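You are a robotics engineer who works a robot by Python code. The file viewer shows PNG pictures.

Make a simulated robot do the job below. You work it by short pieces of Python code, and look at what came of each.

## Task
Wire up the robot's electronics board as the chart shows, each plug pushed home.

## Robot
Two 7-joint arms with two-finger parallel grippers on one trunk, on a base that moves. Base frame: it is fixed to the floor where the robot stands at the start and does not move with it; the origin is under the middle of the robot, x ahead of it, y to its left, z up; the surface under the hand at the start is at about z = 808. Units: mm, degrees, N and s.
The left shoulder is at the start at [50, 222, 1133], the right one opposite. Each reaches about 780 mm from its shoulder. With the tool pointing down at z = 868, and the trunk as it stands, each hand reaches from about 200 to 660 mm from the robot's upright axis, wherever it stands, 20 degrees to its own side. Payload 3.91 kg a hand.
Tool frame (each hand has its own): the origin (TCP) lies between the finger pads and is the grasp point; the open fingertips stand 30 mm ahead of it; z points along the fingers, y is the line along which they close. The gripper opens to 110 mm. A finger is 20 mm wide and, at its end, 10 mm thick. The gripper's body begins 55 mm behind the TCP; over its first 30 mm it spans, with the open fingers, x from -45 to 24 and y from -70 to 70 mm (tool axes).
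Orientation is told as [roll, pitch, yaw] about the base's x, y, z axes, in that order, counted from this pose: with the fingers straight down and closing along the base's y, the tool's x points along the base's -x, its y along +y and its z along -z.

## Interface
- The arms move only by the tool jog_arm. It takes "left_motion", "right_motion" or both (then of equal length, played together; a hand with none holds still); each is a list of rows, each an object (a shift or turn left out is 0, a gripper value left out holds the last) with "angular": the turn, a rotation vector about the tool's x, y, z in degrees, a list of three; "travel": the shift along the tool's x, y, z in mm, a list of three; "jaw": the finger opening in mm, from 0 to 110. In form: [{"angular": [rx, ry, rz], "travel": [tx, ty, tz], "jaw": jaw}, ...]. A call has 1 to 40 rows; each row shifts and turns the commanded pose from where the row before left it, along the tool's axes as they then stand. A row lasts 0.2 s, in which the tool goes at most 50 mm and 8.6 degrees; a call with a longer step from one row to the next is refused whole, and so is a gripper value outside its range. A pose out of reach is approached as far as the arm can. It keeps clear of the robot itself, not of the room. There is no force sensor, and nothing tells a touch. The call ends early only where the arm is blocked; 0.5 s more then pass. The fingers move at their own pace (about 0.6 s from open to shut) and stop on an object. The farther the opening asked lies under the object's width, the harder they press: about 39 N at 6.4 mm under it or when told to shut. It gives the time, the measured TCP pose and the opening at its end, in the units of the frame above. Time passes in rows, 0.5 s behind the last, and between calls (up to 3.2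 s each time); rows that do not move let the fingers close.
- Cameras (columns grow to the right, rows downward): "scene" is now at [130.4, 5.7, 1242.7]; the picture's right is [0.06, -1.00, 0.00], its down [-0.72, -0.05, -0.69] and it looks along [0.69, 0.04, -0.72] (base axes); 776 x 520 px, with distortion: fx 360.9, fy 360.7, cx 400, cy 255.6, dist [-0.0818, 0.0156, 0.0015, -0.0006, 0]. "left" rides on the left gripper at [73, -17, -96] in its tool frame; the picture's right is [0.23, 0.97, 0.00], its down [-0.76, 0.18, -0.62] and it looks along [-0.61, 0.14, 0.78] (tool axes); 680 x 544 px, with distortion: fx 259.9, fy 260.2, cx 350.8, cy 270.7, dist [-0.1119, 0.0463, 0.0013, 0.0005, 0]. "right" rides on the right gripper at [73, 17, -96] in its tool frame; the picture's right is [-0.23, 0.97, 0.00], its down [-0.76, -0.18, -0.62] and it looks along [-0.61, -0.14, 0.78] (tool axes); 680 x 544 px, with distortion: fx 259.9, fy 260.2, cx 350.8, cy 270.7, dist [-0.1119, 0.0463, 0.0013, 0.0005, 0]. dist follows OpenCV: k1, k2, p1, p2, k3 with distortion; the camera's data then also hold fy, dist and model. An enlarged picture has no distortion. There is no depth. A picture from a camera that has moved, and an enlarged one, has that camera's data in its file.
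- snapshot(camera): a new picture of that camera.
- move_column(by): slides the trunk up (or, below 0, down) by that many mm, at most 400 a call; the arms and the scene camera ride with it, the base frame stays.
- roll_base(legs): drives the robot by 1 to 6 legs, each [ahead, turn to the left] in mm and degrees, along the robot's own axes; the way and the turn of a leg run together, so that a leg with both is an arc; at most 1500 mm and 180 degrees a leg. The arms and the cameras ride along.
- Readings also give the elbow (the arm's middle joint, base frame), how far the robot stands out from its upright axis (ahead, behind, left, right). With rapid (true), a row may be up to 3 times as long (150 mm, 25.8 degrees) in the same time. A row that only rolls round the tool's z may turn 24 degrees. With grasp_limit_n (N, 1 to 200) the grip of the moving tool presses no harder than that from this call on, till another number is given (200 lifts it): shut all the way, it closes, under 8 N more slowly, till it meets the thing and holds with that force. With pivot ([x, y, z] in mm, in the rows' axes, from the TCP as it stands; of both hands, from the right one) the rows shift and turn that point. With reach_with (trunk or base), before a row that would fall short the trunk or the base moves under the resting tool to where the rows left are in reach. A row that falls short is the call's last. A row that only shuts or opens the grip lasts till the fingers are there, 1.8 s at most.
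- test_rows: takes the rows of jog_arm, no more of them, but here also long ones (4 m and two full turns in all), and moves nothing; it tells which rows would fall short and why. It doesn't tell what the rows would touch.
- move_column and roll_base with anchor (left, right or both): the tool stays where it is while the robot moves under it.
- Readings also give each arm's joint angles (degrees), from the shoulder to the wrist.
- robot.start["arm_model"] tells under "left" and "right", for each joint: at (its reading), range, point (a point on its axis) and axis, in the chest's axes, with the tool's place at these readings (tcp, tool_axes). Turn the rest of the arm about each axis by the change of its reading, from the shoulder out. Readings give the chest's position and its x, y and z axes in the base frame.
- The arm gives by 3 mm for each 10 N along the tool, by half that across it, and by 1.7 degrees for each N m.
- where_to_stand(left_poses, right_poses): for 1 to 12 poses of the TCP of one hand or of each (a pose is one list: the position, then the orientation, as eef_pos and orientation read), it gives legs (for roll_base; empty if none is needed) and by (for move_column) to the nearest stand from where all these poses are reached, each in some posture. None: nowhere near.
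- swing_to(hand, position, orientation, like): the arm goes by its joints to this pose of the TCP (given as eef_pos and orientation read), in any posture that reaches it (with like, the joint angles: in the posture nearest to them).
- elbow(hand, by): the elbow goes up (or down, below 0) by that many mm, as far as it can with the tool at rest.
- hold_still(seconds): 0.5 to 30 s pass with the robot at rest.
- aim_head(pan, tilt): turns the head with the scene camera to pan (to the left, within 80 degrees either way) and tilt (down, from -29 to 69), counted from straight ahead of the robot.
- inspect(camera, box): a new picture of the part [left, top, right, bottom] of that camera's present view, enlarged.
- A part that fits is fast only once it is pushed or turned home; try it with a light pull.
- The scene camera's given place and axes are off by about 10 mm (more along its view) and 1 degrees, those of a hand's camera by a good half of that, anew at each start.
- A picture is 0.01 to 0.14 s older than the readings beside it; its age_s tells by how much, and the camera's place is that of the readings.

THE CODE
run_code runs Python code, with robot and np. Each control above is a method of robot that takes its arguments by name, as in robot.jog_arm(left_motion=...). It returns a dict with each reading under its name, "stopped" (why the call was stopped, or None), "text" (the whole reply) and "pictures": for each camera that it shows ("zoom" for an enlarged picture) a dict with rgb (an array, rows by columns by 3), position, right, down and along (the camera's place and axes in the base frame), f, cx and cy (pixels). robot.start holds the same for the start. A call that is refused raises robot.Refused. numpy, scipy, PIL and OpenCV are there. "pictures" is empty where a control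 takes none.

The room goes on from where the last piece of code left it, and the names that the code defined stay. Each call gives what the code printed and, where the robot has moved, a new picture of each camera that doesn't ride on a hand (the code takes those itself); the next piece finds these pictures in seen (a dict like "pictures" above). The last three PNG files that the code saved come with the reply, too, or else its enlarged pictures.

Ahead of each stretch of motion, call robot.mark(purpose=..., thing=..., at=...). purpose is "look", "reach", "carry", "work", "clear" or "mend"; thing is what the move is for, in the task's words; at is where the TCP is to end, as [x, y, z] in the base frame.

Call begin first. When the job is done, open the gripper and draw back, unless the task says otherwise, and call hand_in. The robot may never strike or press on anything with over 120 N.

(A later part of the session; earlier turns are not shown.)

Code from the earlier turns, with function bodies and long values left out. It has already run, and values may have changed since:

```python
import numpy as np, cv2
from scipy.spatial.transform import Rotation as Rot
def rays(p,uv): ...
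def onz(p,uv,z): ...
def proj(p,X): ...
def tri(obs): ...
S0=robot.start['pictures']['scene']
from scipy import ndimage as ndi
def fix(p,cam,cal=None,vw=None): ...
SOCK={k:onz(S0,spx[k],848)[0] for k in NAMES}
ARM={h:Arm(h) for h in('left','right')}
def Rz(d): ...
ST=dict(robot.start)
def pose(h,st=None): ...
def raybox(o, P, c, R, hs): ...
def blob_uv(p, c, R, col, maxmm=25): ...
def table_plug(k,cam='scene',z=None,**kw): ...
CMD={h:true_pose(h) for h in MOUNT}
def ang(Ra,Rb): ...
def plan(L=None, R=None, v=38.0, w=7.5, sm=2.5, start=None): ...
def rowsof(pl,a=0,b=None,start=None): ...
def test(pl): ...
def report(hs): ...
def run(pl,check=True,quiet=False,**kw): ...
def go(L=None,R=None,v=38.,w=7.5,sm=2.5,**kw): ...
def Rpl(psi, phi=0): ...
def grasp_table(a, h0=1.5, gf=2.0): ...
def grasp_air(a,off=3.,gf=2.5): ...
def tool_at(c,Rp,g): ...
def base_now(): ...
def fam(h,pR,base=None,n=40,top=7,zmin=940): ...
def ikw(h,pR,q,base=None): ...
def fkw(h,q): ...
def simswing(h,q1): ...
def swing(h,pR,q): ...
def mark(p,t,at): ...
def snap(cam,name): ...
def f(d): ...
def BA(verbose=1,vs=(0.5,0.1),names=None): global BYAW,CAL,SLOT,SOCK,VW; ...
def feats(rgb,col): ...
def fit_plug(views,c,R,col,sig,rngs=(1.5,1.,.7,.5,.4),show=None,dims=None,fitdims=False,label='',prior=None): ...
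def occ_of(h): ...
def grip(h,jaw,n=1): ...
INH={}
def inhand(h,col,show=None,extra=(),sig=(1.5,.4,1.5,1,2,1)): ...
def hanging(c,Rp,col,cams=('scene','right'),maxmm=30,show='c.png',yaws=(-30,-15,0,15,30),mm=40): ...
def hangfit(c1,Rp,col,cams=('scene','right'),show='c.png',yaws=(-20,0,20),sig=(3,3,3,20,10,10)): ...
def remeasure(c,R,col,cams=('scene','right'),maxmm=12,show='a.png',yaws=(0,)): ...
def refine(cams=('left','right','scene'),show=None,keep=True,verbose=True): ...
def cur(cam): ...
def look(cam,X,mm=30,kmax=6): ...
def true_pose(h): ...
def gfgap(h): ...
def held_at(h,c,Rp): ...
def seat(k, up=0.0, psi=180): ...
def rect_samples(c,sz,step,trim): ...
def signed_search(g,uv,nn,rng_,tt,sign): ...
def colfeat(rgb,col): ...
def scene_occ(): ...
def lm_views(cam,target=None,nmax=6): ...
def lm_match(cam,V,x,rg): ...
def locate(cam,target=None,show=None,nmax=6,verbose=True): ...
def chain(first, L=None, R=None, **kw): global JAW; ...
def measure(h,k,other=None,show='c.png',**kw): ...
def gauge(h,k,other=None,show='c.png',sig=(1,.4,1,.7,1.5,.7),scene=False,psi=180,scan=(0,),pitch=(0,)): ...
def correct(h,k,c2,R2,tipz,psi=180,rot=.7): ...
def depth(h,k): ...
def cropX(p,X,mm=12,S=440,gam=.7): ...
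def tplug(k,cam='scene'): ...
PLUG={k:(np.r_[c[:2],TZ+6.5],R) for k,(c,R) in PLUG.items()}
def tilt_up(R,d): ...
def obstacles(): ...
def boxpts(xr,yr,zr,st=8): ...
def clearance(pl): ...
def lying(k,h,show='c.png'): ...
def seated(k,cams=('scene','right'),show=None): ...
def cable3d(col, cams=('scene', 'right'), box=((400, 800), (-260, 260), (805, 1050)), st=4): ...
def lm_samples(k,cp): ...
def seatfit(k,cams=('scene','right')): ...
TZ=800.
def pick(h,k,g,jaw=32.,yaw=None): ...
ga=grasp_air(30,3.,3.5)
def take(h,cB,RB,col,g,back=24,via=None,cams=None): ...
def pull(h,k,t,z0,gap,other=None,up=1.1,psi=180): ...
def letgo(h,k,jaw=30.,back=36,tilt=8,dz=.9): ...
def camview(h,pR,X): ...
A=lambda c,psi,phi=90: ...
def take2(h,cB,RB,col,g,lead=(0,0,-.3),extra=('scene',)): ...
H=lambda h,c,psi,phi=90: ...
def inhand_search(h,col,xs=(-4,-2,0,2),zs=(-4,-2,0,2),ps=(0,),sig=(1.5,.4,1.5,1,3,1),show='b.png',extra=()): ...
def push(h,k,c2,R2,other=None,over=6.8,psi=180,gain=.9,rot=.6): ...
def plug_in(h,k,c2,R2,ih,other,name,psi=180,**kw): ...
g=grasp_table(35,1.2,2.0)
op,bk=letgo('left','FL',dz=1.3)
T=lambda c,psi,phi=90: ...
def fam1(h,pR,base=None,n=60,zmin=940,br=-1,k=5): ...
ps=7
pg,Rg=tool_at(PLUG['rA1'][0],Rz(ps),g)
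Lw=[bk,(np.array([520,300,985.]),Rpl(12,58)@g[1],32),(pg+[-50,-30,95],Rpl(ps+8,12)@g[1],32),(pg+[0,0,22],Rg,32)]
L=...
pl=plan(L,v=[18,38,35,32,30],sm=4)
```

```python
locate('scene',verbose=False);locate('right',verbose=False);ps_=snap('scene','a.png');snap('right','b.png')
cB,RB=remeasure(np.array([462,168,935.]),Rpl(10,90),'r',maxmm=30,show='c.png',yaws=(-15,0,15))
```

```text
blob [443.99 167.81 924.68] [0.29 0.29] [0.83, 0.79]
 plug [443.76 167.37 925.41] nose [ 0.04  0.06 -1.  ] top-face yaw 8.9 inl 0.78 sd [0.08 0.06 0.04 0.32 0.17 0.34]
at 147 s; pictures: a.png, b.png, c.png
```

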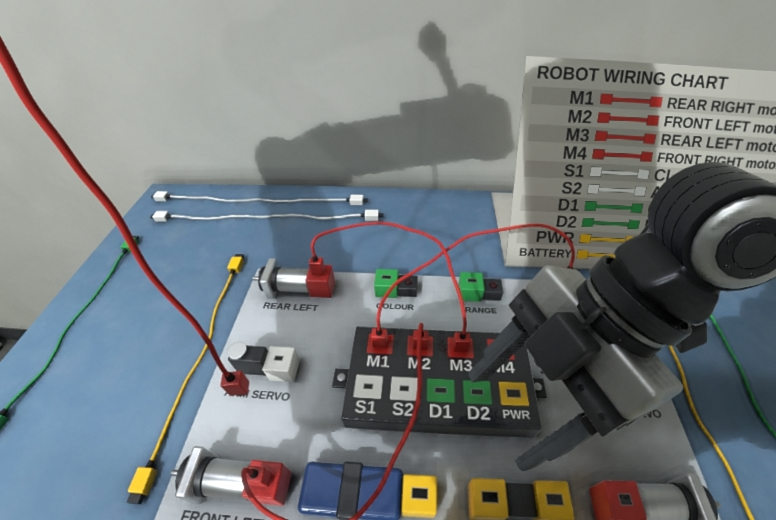

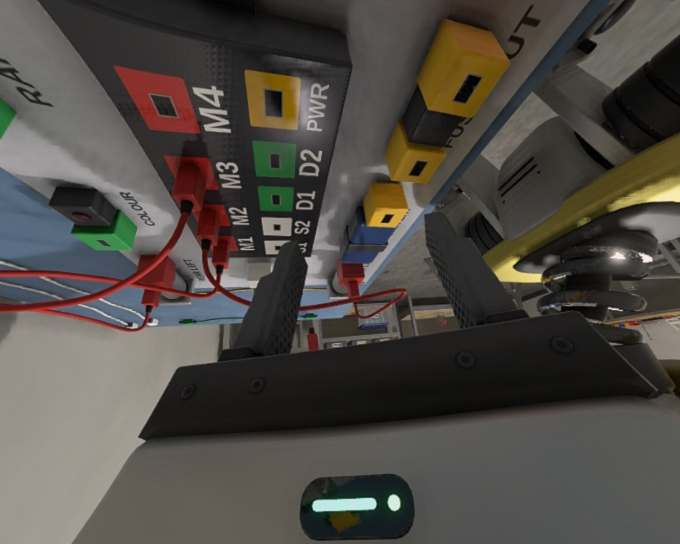

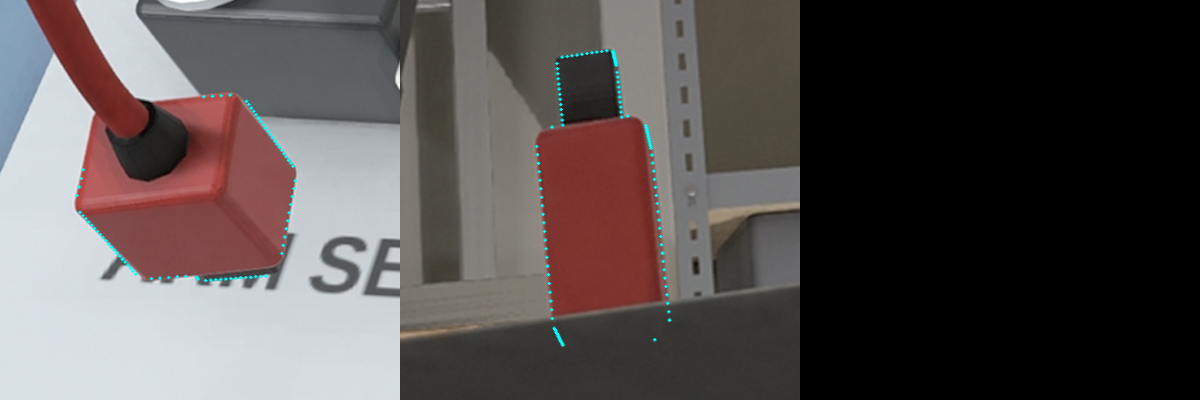

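```python
mark('reach','other plug of the red lead',tool_at(cB,RB,ga)[0])
cB,RB=take('right',cB,RB,'r',ga,back=24,via=[tool_at([455,-30,955],Rpl(315,88),ga)+(60.,),tool_at([490,110,960],Rpl(355,88),ga)+(48.,)])
```

```text
clear right 13 {'finger': (61.7, 1, [482, -49, 902]), 'body': (104.3, 1, [514, -84, 967]), 'cam': (110.0, 1, [507, -185, 952])}
rows 13 t 149.8 chest z 1133.7
 right: cmd [475.85 171.18 958.94] err [0.9  0.59 1.1 ] rot [-0.1  -0.11  0.15] eef-err [1.75 1.02 0.16] gap 42.1 q [  87  -19  -87   62  113  -97 -106] elb [ 505 -106 1121]
 blob [444.2  161.99 925.13] [0.06 0.06] [0.84, 0.87]
 plug [444.13 161.73 925.31] nose [ 0.04  0.02 -1.  ] top-face yaw 11.2 inl 0.74 sd [0.04 0.02 0.05 0.3  0.2  0.12]
at 150 s; pictures: scene, a.png
```

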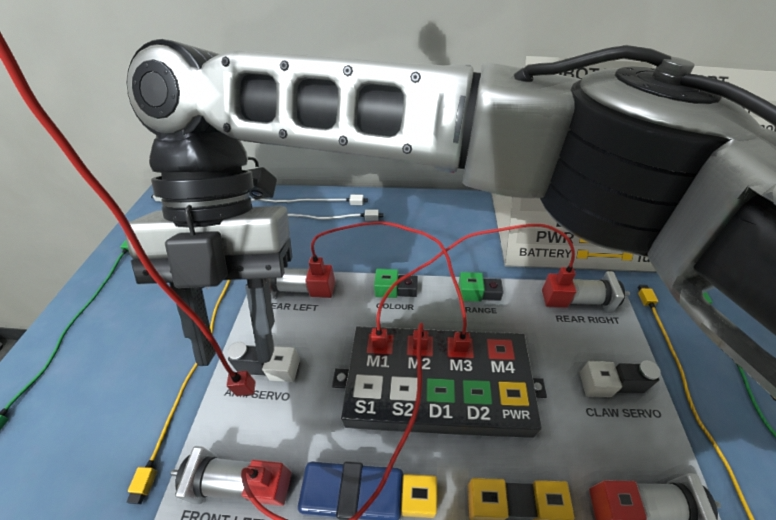

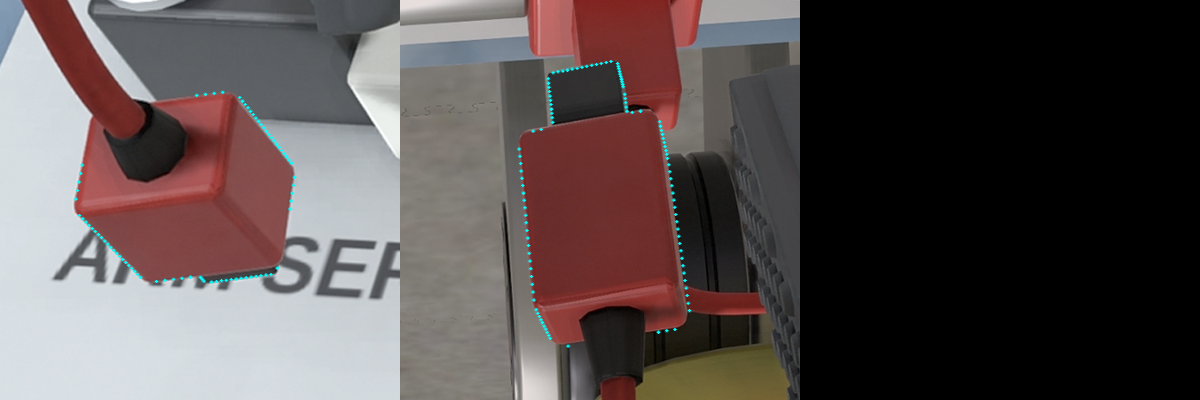

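```python
ga=grasp_air(35,4.,3.2)
take2('right',cB,RB,'r',ga,lead=(0,-.5,-.1))
report(['left'])
def wd(h,pR):
    return np.linalg.norm(pR[0]-190*pR[1][:,2]-(np.array(ST['chest position'])+ARM[h].P[1]))
for c_,ps in(([440,-20,945],60),([430,-10,945],50),([470,-20,945],75),([450,-20,950],120),([480,-20,950],135),([490,-30,950],150)):
    w=H('left',c_,ps);print(c_,ps,round(wd('left',w)),camview('left',w,SOCK['FR']+[0,0,5]))
```

```text
rows 7 t 151.5 chest z 1133.6
 right: cmd [454.81 163.08 947.19] err [-0.68  1.81  0.09] rot [ 0.09 -0.03 -0.04] eef-err [ 0.59 -0.58 -0.39] gap 16.0 q [  84  -20  -88   63  115 -100 -105] elb [ 501 -102 1105]
  expected [ 2.78 -0.19 24.53]
  in hand [ 2.69  0.02 24.51] 0.67 gf (np.float64(3.31), np.float64(2.84))
 left: cmd [ 487.29  171.04 1305.02] err [ 1.33 -5.52 -2.95] rot [-0.14 -0.03  0.34] eef-err [ 1.41 -3.84 -2.62] gap 15.8 q [ 150   45  -79  124  100 -108  -94] elb [ 340  413 1328]
[440, -20, 945] 60 302 ('uv', array([361., 227.]), 'blocked', True, 'elev 26 az -110 dist 338', 'cam', array([ 491.,   98., 1000.]))
[430, -10, 945] 50 311 ('uv', array([395., 231.]), 'blocked', True, 'elev 26 az -112 dist 340', 'cam', array([ 501.,   97., 1000.]))
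[470, -20, 945] 75 295 ('uv', array([303., 220.]), 'blocked', True, 'elev 25 az -109 dist 345', 'cam', array([ 489.,  107., 1000.]))
[450, -20, 950] 120 200 ('uv', array([200., 163.]), 'blocked', False, 'elev 30 az -87 dist 310', 'cam', array([ 373.,   83., 1005.]))
[480, -20, 950] 135 217 ('uv', array([103.,  95.]), 'blocked', False, 'elev 32 az -88 dist 290', 'cam', array([ 379.,   60., 1005.]))
[490, -30, 950] 150 238 ('uv', array([  2., -22.]), 'blocked', False, 'elev 36 az -86 dist 258', 'cam', array([ 372.,   21., 1005.]))
at 152 s; pictures: scene, b.png
```

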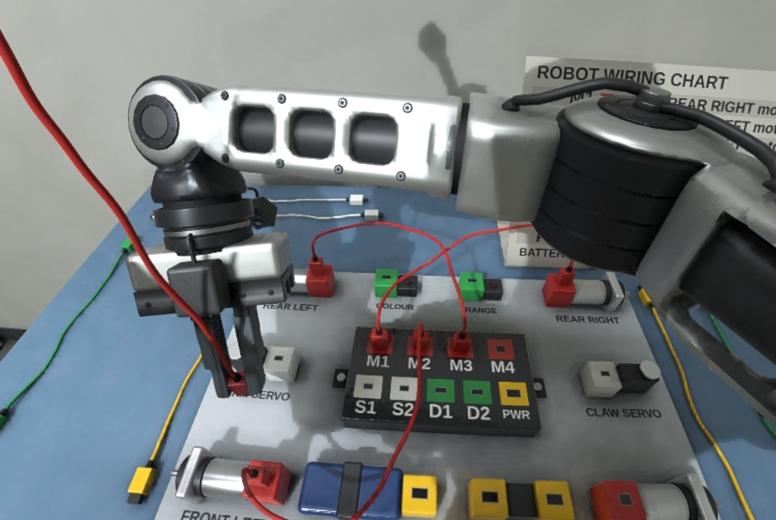

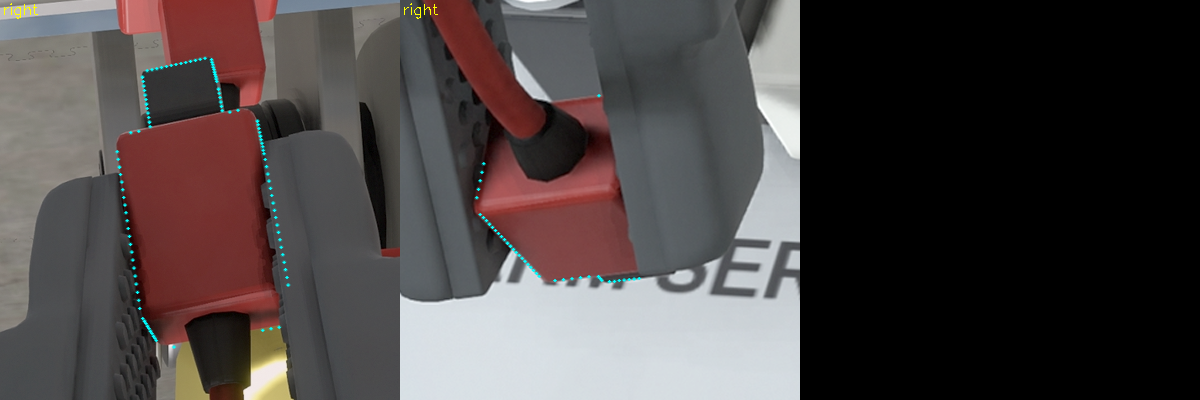

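```python
def resync(*hs):
    for h in hs:
        t,R=true_pose(h);t2,R2_=pose(h);w=.7 if cur(h) is not None else .5
        CMD[h]=(w*t+(1-w)*t2,Rot.from_matrix([R,R2_]).mean().as_matrix())
resync('left')
Lw=[H('left',[515,165,1235],35,25),H('left',[530,90,1120],100,60),H('left',[515,-5,975],160,88),H('left',[512,-10,965],165)]
Rw=[H('right',[440,70,955],365),H('right',[420,-100,950],360),held_at('right',*seat('FR',32,0)),held_at('right',*seat('FR',12.5,0))]
pl=plan(Lw,Rw,v=[36,38,36,12],sm=2.5);clearance(pl);print(test(pl))
print(test(plan(Lw+[held_at('left',*seat('M4',40)),held_at('left',*seat('M4',-7))])))
```

```text
clear left 28 {'finger': (92.0, 28, [507, 11, 960]), 'body': (163.4, 28, [467, 61, 1020]), 'cam': (154.9, 28, [383, 28, 995])}
 clear right 28 {'finger': (17.1, 28, [388, -173, 864]), 'body': (76.6, 28, [440, -242, 925]), 'cam': (61.0, 28, [521, -200, 905])}
every row is in reach
left hand would fall short: row 15, 16, 17, 18, 19, 20, 21, 22, 23, 24, 25, 26, 27, 28, 29, 30, 31 (row 15: the arm would meet the other arm; short by 14.0 mm and 7.0 degrees; no clear posture reaches the last pose from here; it does with the base -100.0 mm ahead and 0.0 to the left and the trunk moved by -300.0; it does with the tool turned by [-9.0, -10.0, -6.0] degrees about the base axes; with reach_with the robot looks for a place from which the rows are in reach)
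at 152 s; pictures: scene
```

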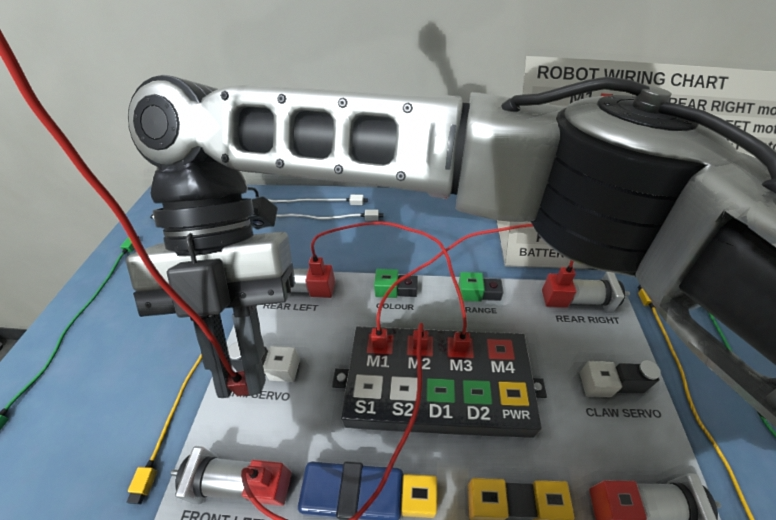

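```python
mark('carry','red plug to the front right motor',Rw[-1][0]);run(pl)
locate('scene','FR');c2,R2,ih=measure('right','FR',None,scene=True,sig=(1.,.5,.7,1.,2,1.),psi=0);snap('right','a.png');snap('left','b.png');
```

```text
rows 28 t 158.1 chest z 1133.0
 left: cmd [492.65  -4.86 988.05] err [0.47 1.04 2.23] rot [ 0.19 -0.09 -0.17] eef-err [-0.45  2.06  0.85] gap 15.8 q [ 143    1 -120  137   73  -51  125] elb [ 417  210 1366]
 right: cmd [ 397.71 -186.03  892.54] err [-0.76  0.4  -1.19] rot [-0.11 -0.11 -0.15] eef-err [-0.31  0.43  0.76] gap 16.0 q [  75   55  -92  128  108  -95 -106] elb [ 410 -455 1084]
  scene ['FR', 'BAT', 'FIN', 'FL', 'FOUT', 'S2', 'D1', 'S1', 'D2', 'PWR', 'M2', 'M1'] [ 0.2  -0.09  0.25  0.03  0.04 -0.  ] inl 0.84 sd [0.41 0.46 0.22]
 FR: tip-socket [-0.31  0.2   3.87] tilt [-0.78 -0.25 -0.34] gap under body 12.77 | moved in hand [ 0.29  0.33 -0.25] sd [0.06 0.1  0.07 0.54 0.3  0.33] inl 0.95 n 84
  in hand [ 2.65 -0.32 24.89] err [-0.16  0.13  0.56]
at 158 s; pictures: scene, c.png, a.png, b.png
```

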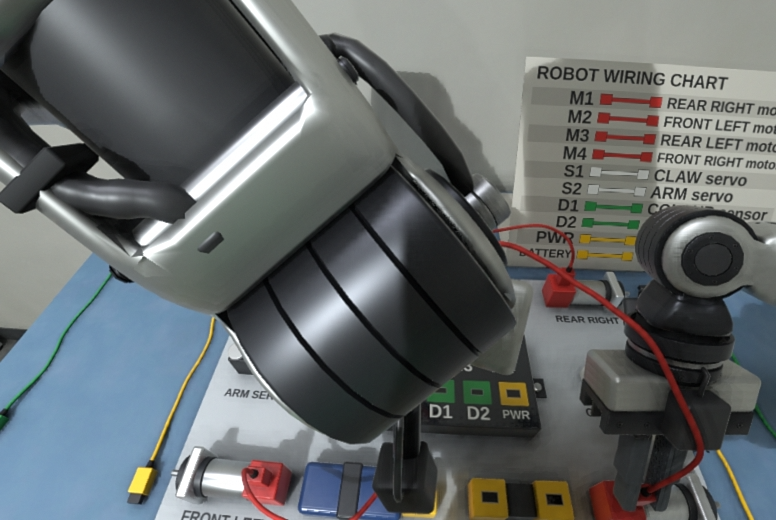

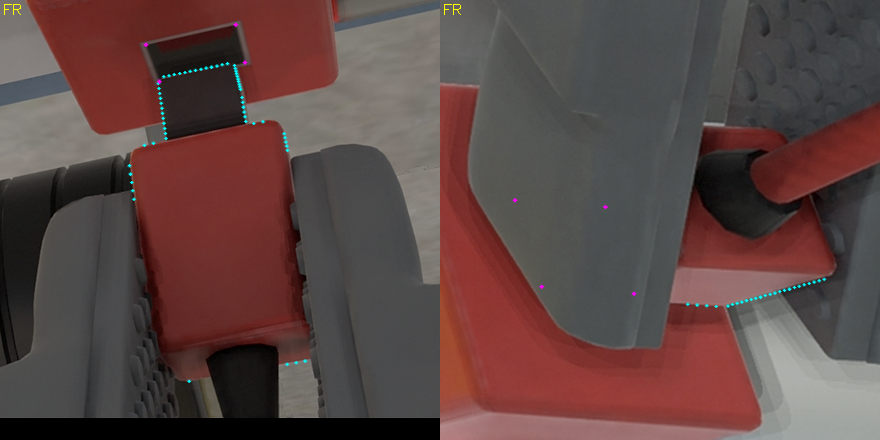

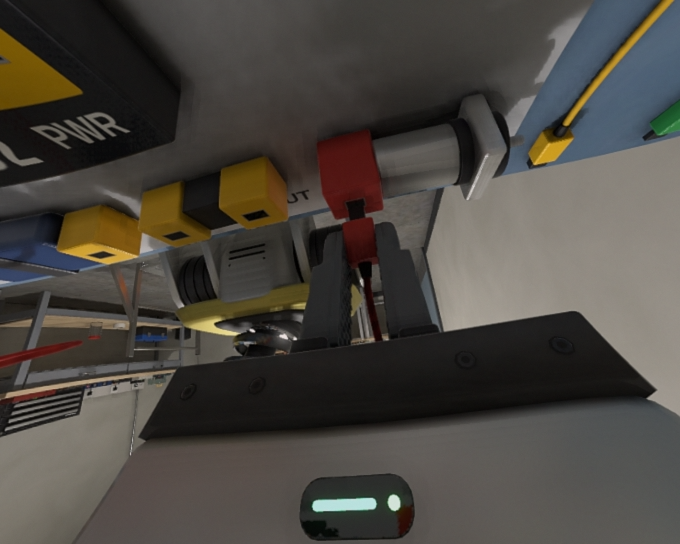

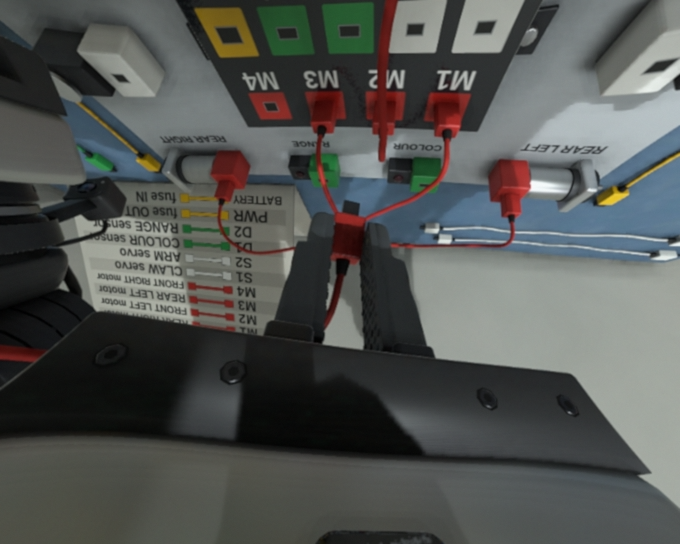

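```python
pr_=plug_in('right','FR',c2,R2,ih,None,'red plug into the front right motor',psi=0)
```

```text
gf (np.float64(3.58), np.float64(3.06))
  entered [ 0.09  0.09 -3.61]
  pressed: tip [ 0.18  0.05 -9.12] gap -0.22 err [1.01 0.21 7.81]
  pulled: tip [ 0.21  0.03 -9.08] gap -0.18 (was -0.22)
 FR: tip-socket [ 0.71 -0.07 -9.11] tilt [-0.23 -0.79  0.29] gap under body -0.21 | moved in hand [ 0.02 -0.1   0.4 ] sd [0.22 0.13 0.62 0.67 1.46 0.58] inl 0.76 n 17
  in hand [ 2.98 -0.21 24.67] err [-0.2   0.14 -0.8 ]
  moved by pull 0.04
at 162 s; pictures: scene, c.png
```

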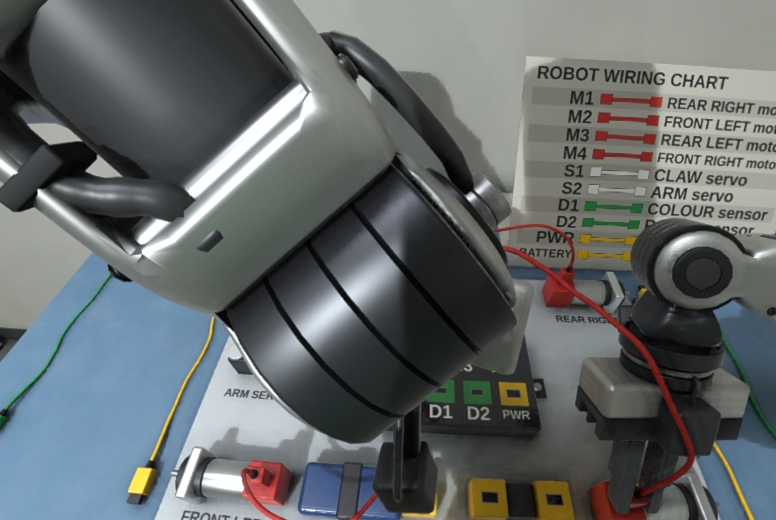

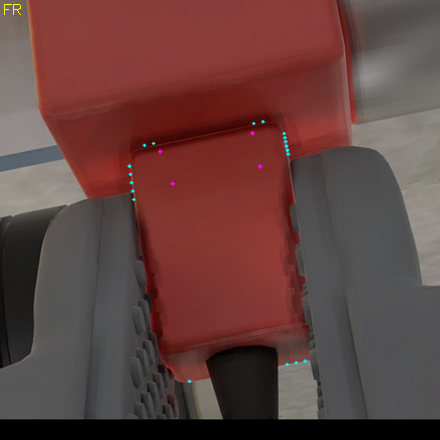

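```python
op,bk=letgo('right','FR',jaw=30.,dz=1.2,back=42)
vw=tool_at([505,-265,900],Rpl(272,90),ga)+(70.,);print(camview('right',vw,SOCK['M4']+[0,0,5]))
Lw=[None,H('left',[518,-45,960],174),H('left',[532,-88,925],180),held_at('left',*seat('M4',30)),held_at('left',*seat('M4',14))]
pl=chain({'right':op},Lw,[bk,tool_at([460,-240,915],Rpl(315,85),ga)+(50.,),vw],v=[25,30,30,25,12],sm=2.5);clearance(pl)
mark('carry','red plug to M4',Lw[-1][0]);run(pl)
c2,R2,ih=measure('left','M4','right',scan=(-4,-2,0,2),sig=(1.5,.7,1.5,1.,3,1.));snap('right','a.png');snap('left','b.png');
```

```text
('uv', array([343., 259.]), 'blocked', False, 'elev 20 az 82 dist 330', 'cam', array([ 498., -398.,  955.]))
 clear right 22 {'finger': (4.4, 1, [389, -172, 851]), 'body': (54.3, 2, [419, -186, 926]), 'cam': (47.9, 1, [522, -200, 892])}
 clear left 22 {'finger': (20.0, 22, [530, -108, 858]), 'body': (72.1, 22, [493, -42, 930]), 'cam': (56.1, 22, [392, -133, 906])}
rows 22 t 166.4 chest z 1134.6
 right: cmd [ 505.45 -278.01  921.51] err [-2.2   1.53  1.18] rot [-0.06  0.07 -0.11] eef-err [-2.15  0.41  0.99] gap 69.8 q [ 73  88 -84 120 117 -65 -70] elb [ 257 -518 1128]
 left: cmd [520.52 -90.26 887.5 ] err [-0.24  2.86  1.03] rot [ 0.23  0.14 -0.26] eef-err [-0.62  2.66  1.8 ] gap 15.5 q [ 108  -15 -118  110   66  -75  132] elb [ 503  125 1213]
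 M4: tip-socket [-0.92  4.05  7.18] tilt [1.47 0.76 0.11] gap under body 16.07 | moved in hand [-0.54 -0.02  0.82] sd [0.05 0.09 0.07 0.5  0.23 0.32] inl 0.89 n 125
  in hand [-2.51 -0.22 29.48] err [0.19 3.48 1.54]
at 166 s; pictures: scene, c.png, a.png, b.png
```

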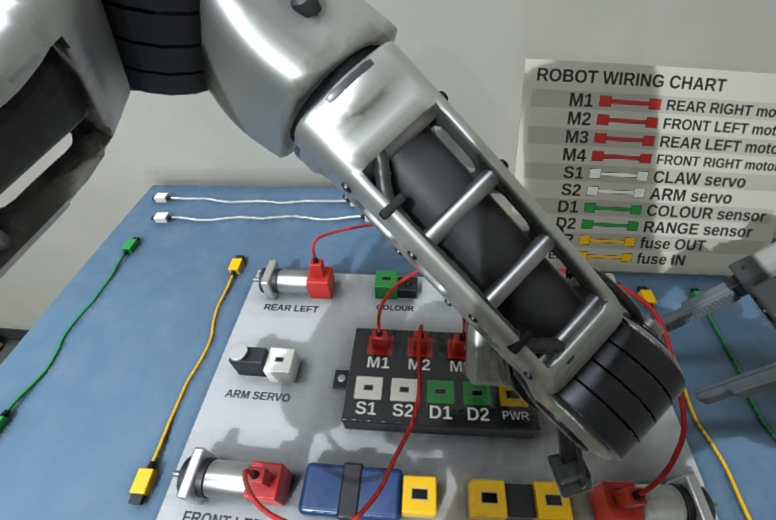

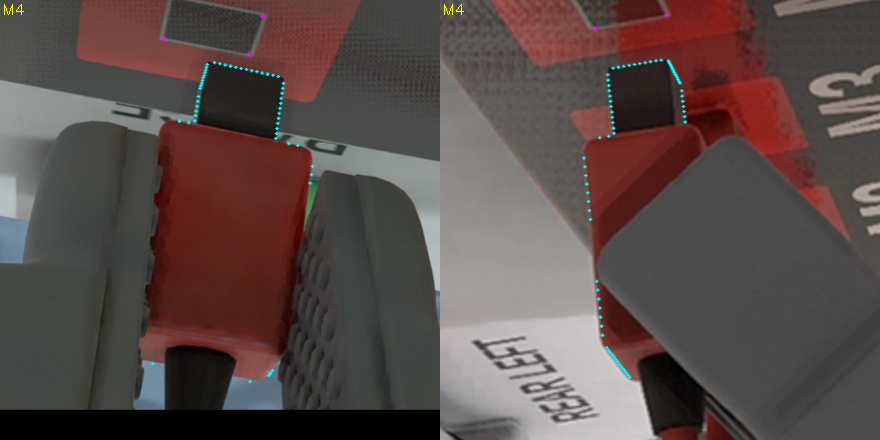

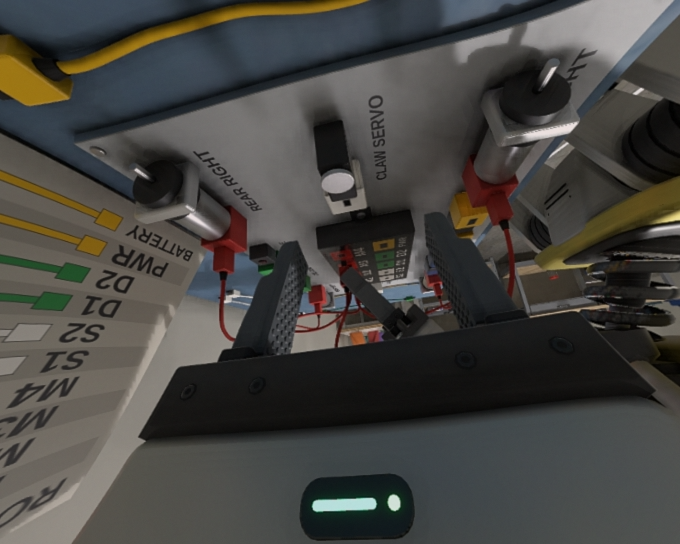

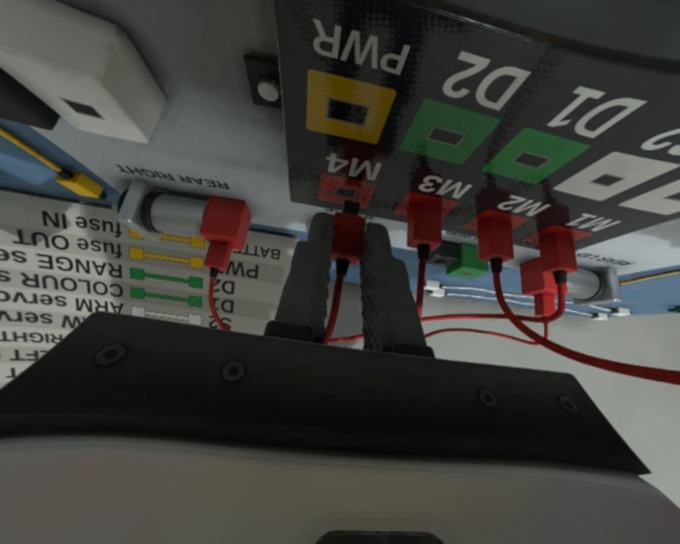

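```python
def refine_over(h,k,c2,R2,ih,other,psi=180,tipz=2.6,**kw):
    INH[h]=ih;w=correct(h,k,c2,R2,tipz,psi,rot=.8);go(*([[w],None] if h=='left' else [None,[w]]),v=5,sm=1,quiet=True);return measure(h,k,other,psi=psi,**kw)
c2,R2,ih=refine_over('left','M4',c2,R2,ih,'right')
tip=c2+R2[:,0]*20.9-SOCK['M4']
if np.linalg.norm(tip[:2])<1.3:pr_=plug_in('left','M4',c2,R2,ih,'right','red plug into M4')
```

```text
M4: tip-socket [0.67 0.29 2.66] tilt [ 0.7  -0.2   0.71] gap under body 11.55 | moved in hand [-0.02  0.11  0.08] sd [0.05 0.06 0.06 0.43 0.22 0.21] inl 0.88 n 131
  in hand [-2.45 -0.33 29.42] err [0.74 3.59 1.44]
  gf (np.float64(4.18), np.float64(9.71))
  entered [ 0.05  0.05 -3.69]
  pressed: tip [ 0.06  0.01 -9.07] gap -0.18 err [-1.1   3.3   8.51]
  pulled: tip [-0.01  0.03 -8.98] gap -0.08 (was -0.18)
 M4: tip-socket [-0.2  -0.02 -8.83] tilt [0.29 0.52 0.43] gap under body 0.07 | moved in hand [-0.14  0.02  0.05] sd [0.11 0.07 0.09 0.59 0.48 0.41] inl 0.88 n 46
  in hand [-2.5  -0.35 29.27] err [0.83 3.49 0.12]
  moved by pull 0.10
at 171 s; pictures: scene, c.png
```

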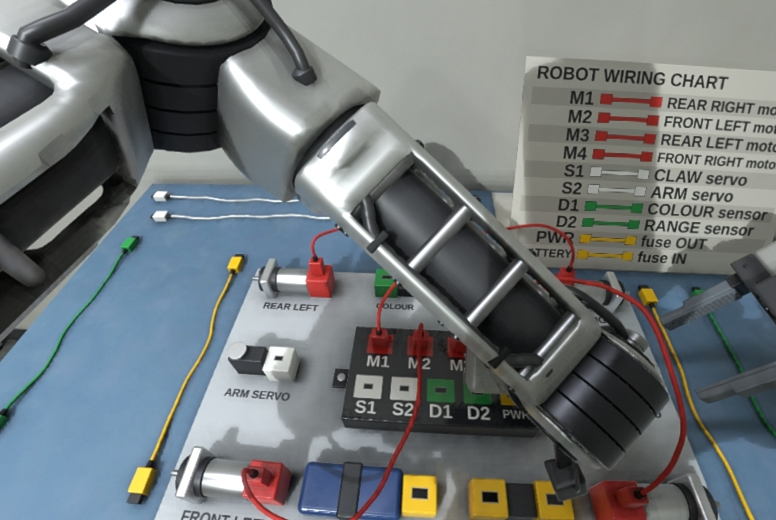

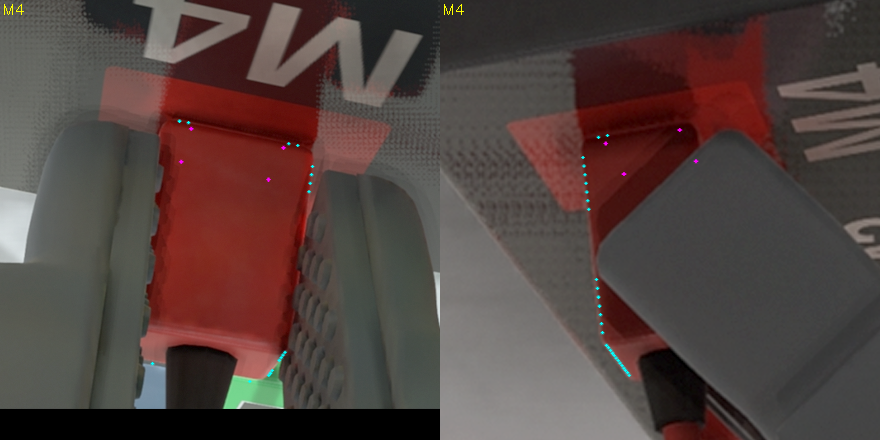

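```python
g=grasp_table(35,1.2,1.2)
PLUG['gR1']=(np.array([654.5,-415,TZ+6.5]),Rz(0.))
op,bk=letgo('left','M4',jaw=28.,dz=1.2,back=42)
pg,Rg=tool_at(*PLUG['gR1'],g)
Lw=[bk,tool_at([505,-70,975],Rpl(160,80),ga)+(45.,),tool_at([520,30,1030],Rpl(100,85),ga)+(55.,),None]
Rw=[None,(np.array([540,-340,945.]),Rpl(310,55)@g[1],45.),(pg+[-25,0,85],Rpl(352,12)@g[1],34.),(pg+[0,0,22],Rg,34.)]
pl=chain({'left':op},Lw,Rw,v=[25,35,38,25],sm=2.5);clearance(pl)
mark('reach','green lead for D2 - range sensor',pg);run(pl);snap('right','a.png');snap('left','b.png');c,Rp=lying('gR1','right')
```

```text
clear right 24 {'finger': (24.6, 24, [654, -388, 825]), 'body': (46.6, 24, [530, -393, 847]), 'cam': (123.3, 24, [626, -409, 976])}
 clear left 24 {'finger': (2.0, 2, [545, -80, 853]), 'body': (57.7, 1, [500, -35, 917]), 'cam': (40.3, 2, [406, -88, 878])}
rows 24 t 176.3 chest z 1133.6
 right: cmd [ 634.99 -415.    848.6 ] err [-2.14  1.95  0.71] rot [ 0.08  0.23 -0.17] eef-err [-2.79  1.    1.1 ] gap 34.5 q [ 61  87 -96 112   0 -25 -90] elb [ 260 -519 1112]
 left: cmd [ 518.07   40.92 1052.56] err [1.47 0.71 1.62] rot [ 0.11 -0.04  0.03] eef-err [0.33 1.28 3.34] gap 54.7 q [104  45 -86 127 105 -65   3] elb [ 446  417 1190]
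  gR1 [ 653.54 -413.15  806.5 ] shift [-0.96  1.85  0.  ] yaw 0.1 inl 0.92
at 176 s; pictures: scene, a.png, b.png, c.png
```

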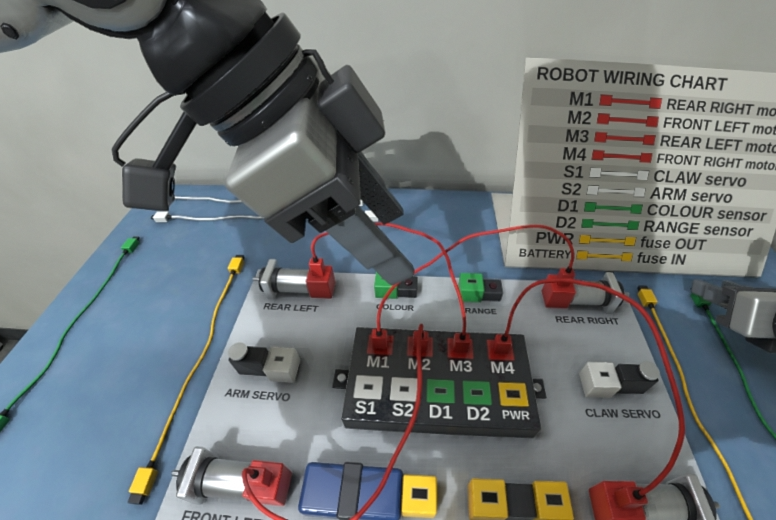

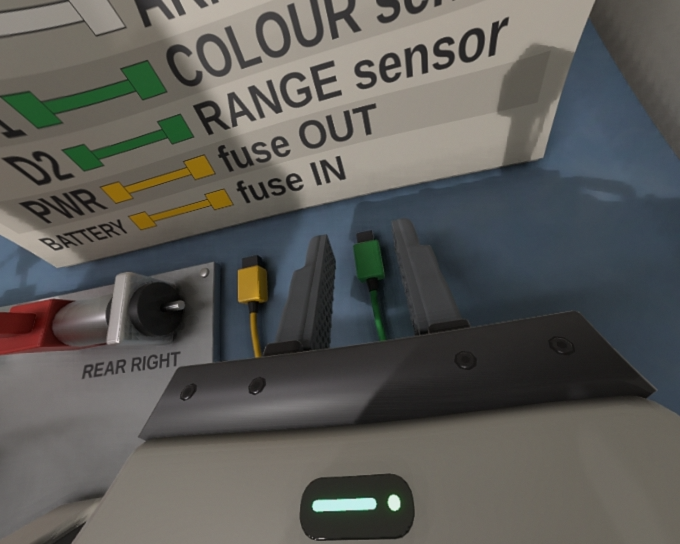

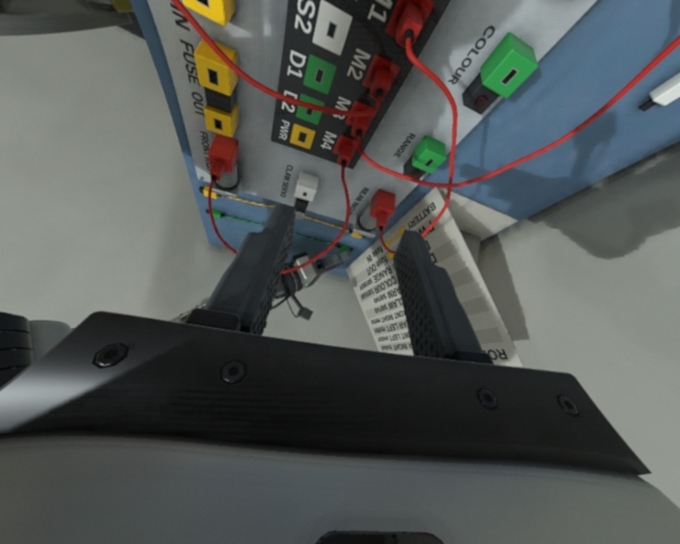

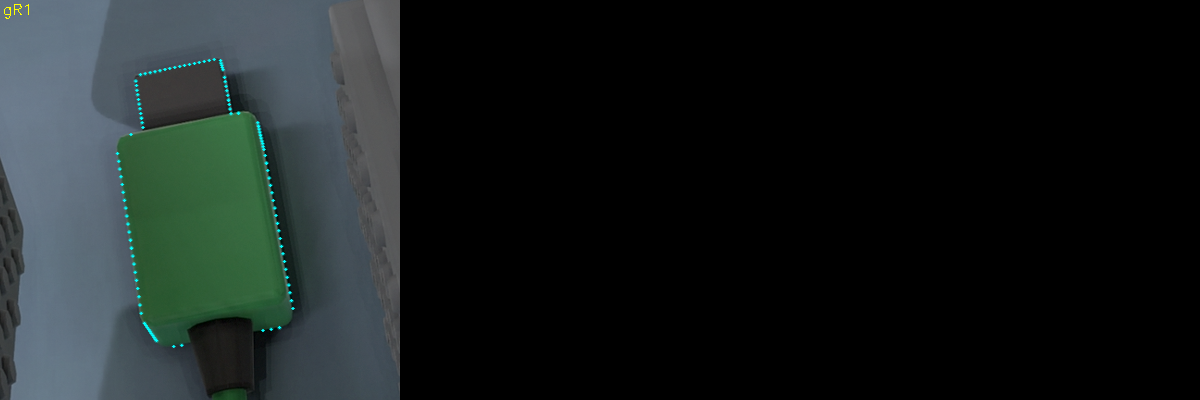

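```python
from scipy.interpolate import splprep,splev
locate('scene',verbose=False);locate('left',verbose=False)
def fullpic(cm):return fix(robot.snapshot(camera=cm)['pictures'][cm],cm,None,cur(cm))
def colmask(p,col):
    f=p['rgb'].astype(float)+1;r_,g_,b_=f[...,0],f[...,1],f[...,2]
    return {'r':(r_>1.4*g_)&(r_>1.3*b_),'g':(g_>1.25*r_)&(g_>1.1*b_),'y':(r_>1.5*b_)&(g_>1.3*b_)&(g_>.6*r_),'w':(f.min(2)>185)}[col]
def trace(px,ka,kb,col,others,n=50):
    S=fullpic('scene');a,b=SOCK[ka]+[0,0,33],SOCK[kb]+[0,0,33];px=np.vstack([proj(S,a),px,proj(S,b)])
    u=np.array(splev(np.linspace(0,1,n),splprep(px.T,s=0,k=2)[0])).T;zs=np.arange(835,1040,2.);X=np.stack([onz(S,u,z) for z in zs],1);C=np.zeros(X.shape[:2])
    for cm in others:
        p=fullpic(cm);dt=np.minimum(ndi.distance_transform_edt(~colmask(p,col)),7);Xf=X.reshape(-1,3);uv=proj(p,Xf);H,W=dt.shape
        ins=(uv[:,0]>0)&(uv[:,0]<W-1)&(uv[:,1]>0)&(uv[:,1]<H-1)&((Xf-p['position'])@p['along']>20)
        for o in occ_of(cm):ins&=~raybox(p['position'],Xf,*o)
        C+=np.where(ins,ndi.map_coordinates(dt,[uv[:,1],uv[:,0]],order=1,mode='nearest'),3.).reshape(C.shape)
    C[0]+=np.abs(zs-a[2])*5;C[-1]+=np.abs(zs-b[2])*5;D=C[0];bp=[]
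    for i in range(1,n):
        T=D[None,:]+.012*((X[i][:,None]-X[i-1][None])**2).sum(2);bp.append(T.argmin(1));D=T.min(1)+C[i]
    j=D.argmin();o=[X[-1,j]]
    for i in range(n-2,-1,-1):j=bp[i][j];o.append(X[i,j])
    o=ndi.gaussian_filter1d(np.array(o[::-1]),1,axis=0,mode='nearest');print(ka,kb,'length %.0f'%np.linalg.norm(np.diff(o,axis=0),axis=1).sum());print(o[::4].round().astype(int).tolist());return o
CAB={}
CAB['M1']=trace([(380,310),(392,288),(420,268),(448,246),(480,232),(520,226),(555,228),(572,245)],'M1','RR','r',['left'])
CAB['M3']=trace([(464,310),(458,280),(448,250),(425,230),(385,223),(345,227),(318,234)],'M3','RL','r',['left'])
CAB['M2']=trace([(420,326),(420,360),(416,410),(400,460),(380,497),(345,525),(300,527),(262,502),(247,478)],'M2','FL','r',['left'])
CAB['M4']=trace([(511,315),(525,295),(560,282),(610,285),(648,308),(672,360),(683,420),(676,463),(655,488)],'M4','FR','r',['left'])
S=fullpic('scene');Lp=fullpic('left')
print('chart bottom left',tri([(S,(505,266)),(Lp,(434,188))]),'top left',tri([(S,(526,58)),(fix(S0,'scene'),(500,25))]))
d=rays(S,[(526,58),(515,160)]);print([S['position']+d_*((-113-S['position'][1])/d_[1]) for d_ in d])
```

```text
M1 RR length 346
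[[542, 54, 874], [559, 52, 889], [587, 42, 889], [607, 22, 891], [624, 0, 897], [637, -20, 909], [649, -44, 917], [655, -69, 924], [664, -97, 923], [661, -123, 931], [658, -149, 932], [651, -174, 917], [644, -186, 889]]
M3 RL length 371
[[541, -42, 874], [552, -41, 895], [573, -38, 904], [599, -33, 907], [628, -26, 908], [667, -12, 897], [699, 11, 885], [708, 40, 884], [696, 67, 894], [681, 92, 903], [665, 116, 911], [657, 141, 908], [646, 150, 887]]
M2 FL length 332
[[540, 6, 876], [502, 7, 910], [462, 6, 917], [438, 8, 915], [418, 13, 907], [397, 21, 899], [379, 31, 891], [363, 45, 884], [352, 63, 883], [348, 86, 883], [352, 109, 883], [363, 132, 883], [380, 150, 881]]
M4 FR length 360
[[541, -90, 876], [553, -95, 911], [558, -114, 939], [550, -138, 959], [542, -163, 968], [528, -185, 968], [504, -196, 969], [475, -194, 971], [448, -190, 971], [428, -191, 962], [410, -193, 944], [395, -193, 920], [387, -189, 888]]
chart bottom left (array([ 698.58, -121.68,  813.45]), [np.float64(0.41128338049182844), np.float64(0.411283380491893)]) top left (array([ 795.47, -106.6 , 1079.06]), [np.float64(4.800914725394471), np.float64(4.800914725394568)])
[array([ 807.84, -113.  , 1078.83]), array([ 753.09, -113.  ,  965.59])]
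at 176 s; pictures: 4738_zoom.png, 4739_zoom.png, 4740_zoom.png
```

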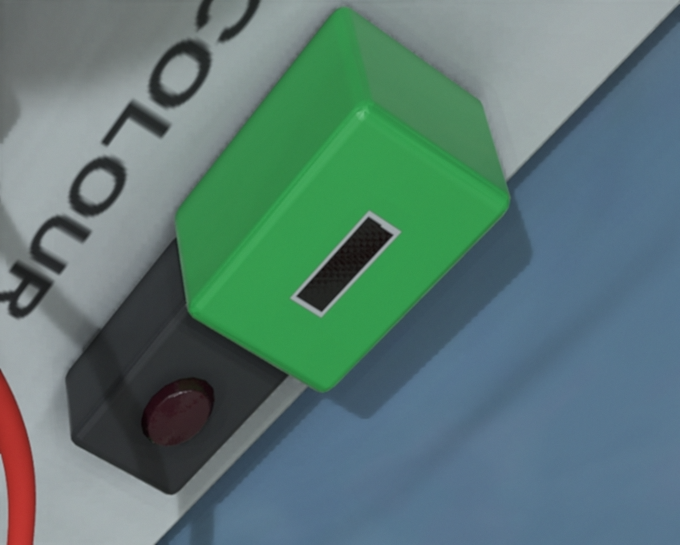

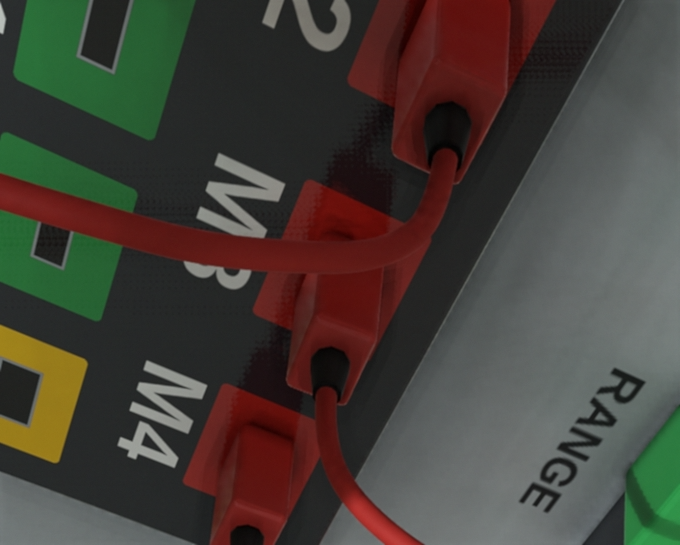

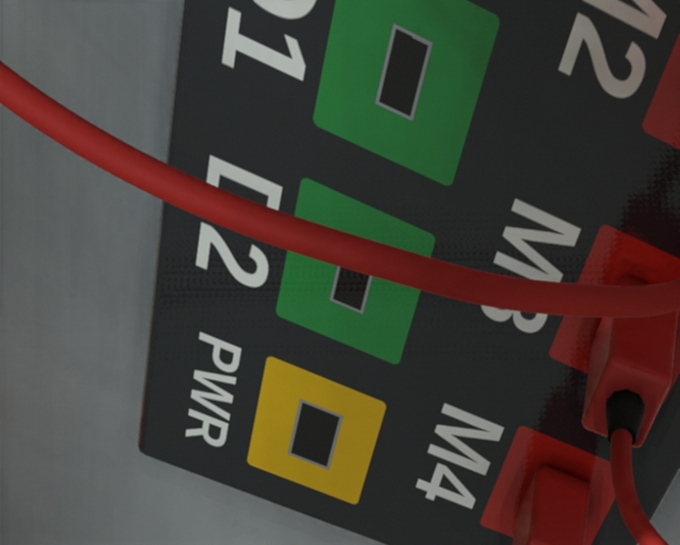

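```python
CMD['left']=(CMD['left'][0]+[.6,1.2,1.2],CMD['left'][1])
pick('right','gR1',g)
for ph,ps in((10,390),(0,390),(20,380),(20,400)):
    Rw=[H('right',[645,-413,840],360,0),H('right',[570,-415,970],355,20),H('right',[520,-410,1100],350,30),H('right',[530,-370,1240],355,25),H('right',[555,-200,1288],ps-12,ph),H('right',[570,-10,1280],ps,ph)]
    print(ph,ps,test(plan(None,Rw)))
```

```text
gR1 [ 653.53 -413.16  806.5 ] shift [-0.97  1.84  0.  ] yaw 0.0 inl 0.88
 clear right 7 {'finger': (2.1, 7, [655, -434, 802]), 'body': (24.1, 7, [531, -437, 824]), 'cam': (116.5, 4, [627, -409, 954])}
rows 7 t 178.1 chest z 1133.6
 right: cmd [ 636.17 -415.11  826.1 ] err [-1.6   1.53  1.05] rot [ 0.02 -0.17 -0.23] eef-err [-0.97 -0.49  1.5 ] gap 16.0 q [ 58  85 -96 109  -9 -25 -81] elb [ 268 -518 1108]
  in hand [-5.98  0.22 26.56] planned [-5.27  0.   27.51] 0.62
  gf (np.float64(0.02), np.float64(11.12))
10 390 every row is in reach
0 390 every row is in reach
20 380 every row is in reach
20 400 every row is in reach
at 178 s; pictures: scene, b.png, c.png
```

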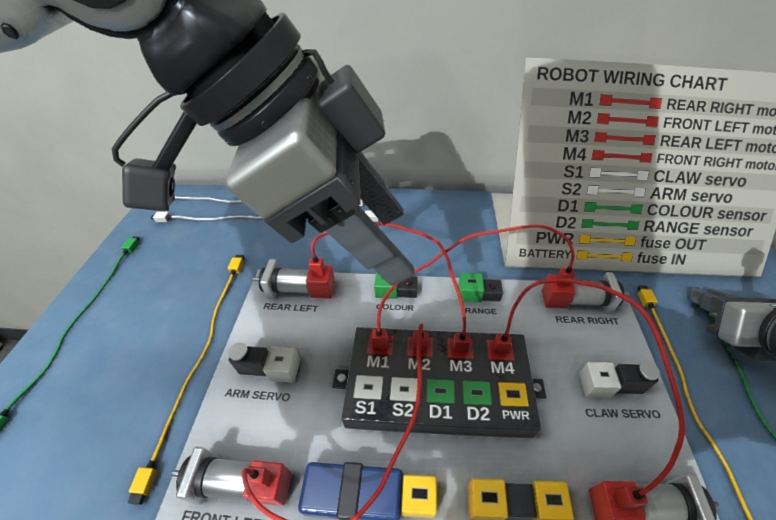

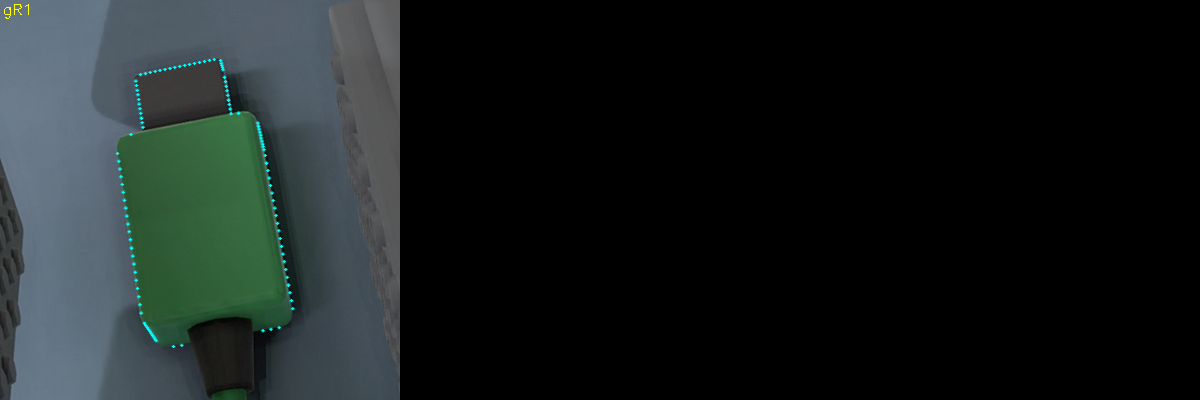

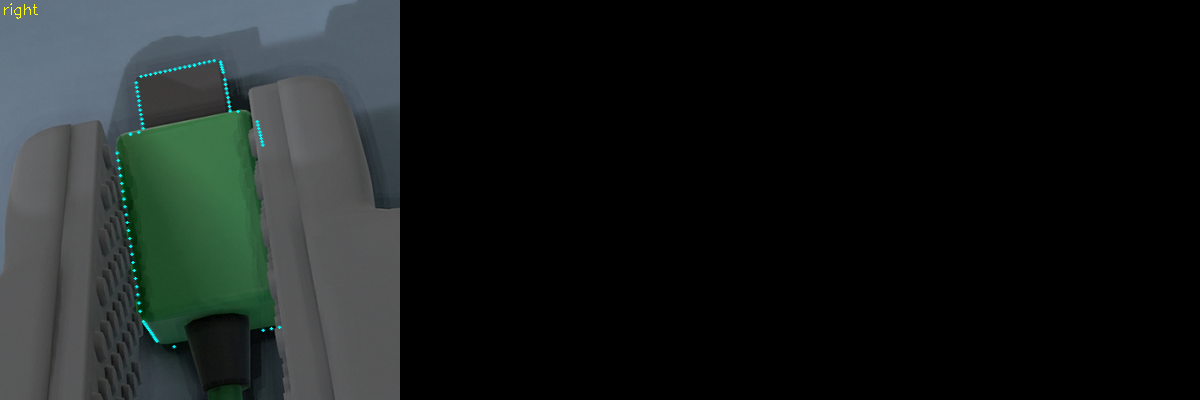

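```python
t,R=CMD['right'];t2=t+[-3.2,0,-.5];mark('mend','green lead for D2 - range sensor',t2)
run({'right':[(t,R,23.),(t2,R,23.),(t2,R,5.),(t2,R,5.)]})
INH['right']=(INH['right'][0]+R.T@[3.2,0,.5],INH['right'][1])
ih,i=inhand('right','g','c.png',sig=(1.5,.4,.3,.3,.5,.7));INH['right']=ih;print(ih[0],i['inl'],gfgap('right'))
ph,ps=10,395
Rw=[H('right',[645,-413,840],360,0),H('right',[570,-415,970],355,20),H('right',[520,-410,1100],350,30),H('right',[530,-370,1240],355,25),H('right',[555,-200,1290],ps-12,ph),H('right',[575,-15,1280],ps,ph)]
Lw=[None,None,None,None,tool_at([590,70,1040],Rpl(55,88),ga)+(50.,)]
pl=plan(Lw,Rw,v=[18,38,35,35,32,28],sm=4);clearance(pl);print(test(pl))
```

```text
rows 4 t 179.5 chest z 1133.6
 right: cmd [ 632.97 -415.11  825.6 ] err [-1.51  0.84  1.67] rot [ 0.09 -0.16 -0.26] eef-err [-1.37 -0.79  2.5 ] gap 16.0 q [ 57  85 -96 110 -10 -25 -80] elb [ 266 -517 1107]
[-4.64  0.09 27.72] 0.56 (np.float64(1.76), np.float64(10.71))
 clear left 31 {'finger': (152.0, 1, [547, 40, 1024]), 'body': (180.9, 31, [714, 185, 1231]), 'cam': (194.6, 21, [630, 174, 1074])}
 clear right 31 {'finger': (4.0, 1, [651, -396, 804]), 'body': (26.0, 1, [527, -393, 826]), 'cam': (120.8, 1, [623, -409, 955])}
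every row is in reach
at 180 s; pictures: scene, c.png
```

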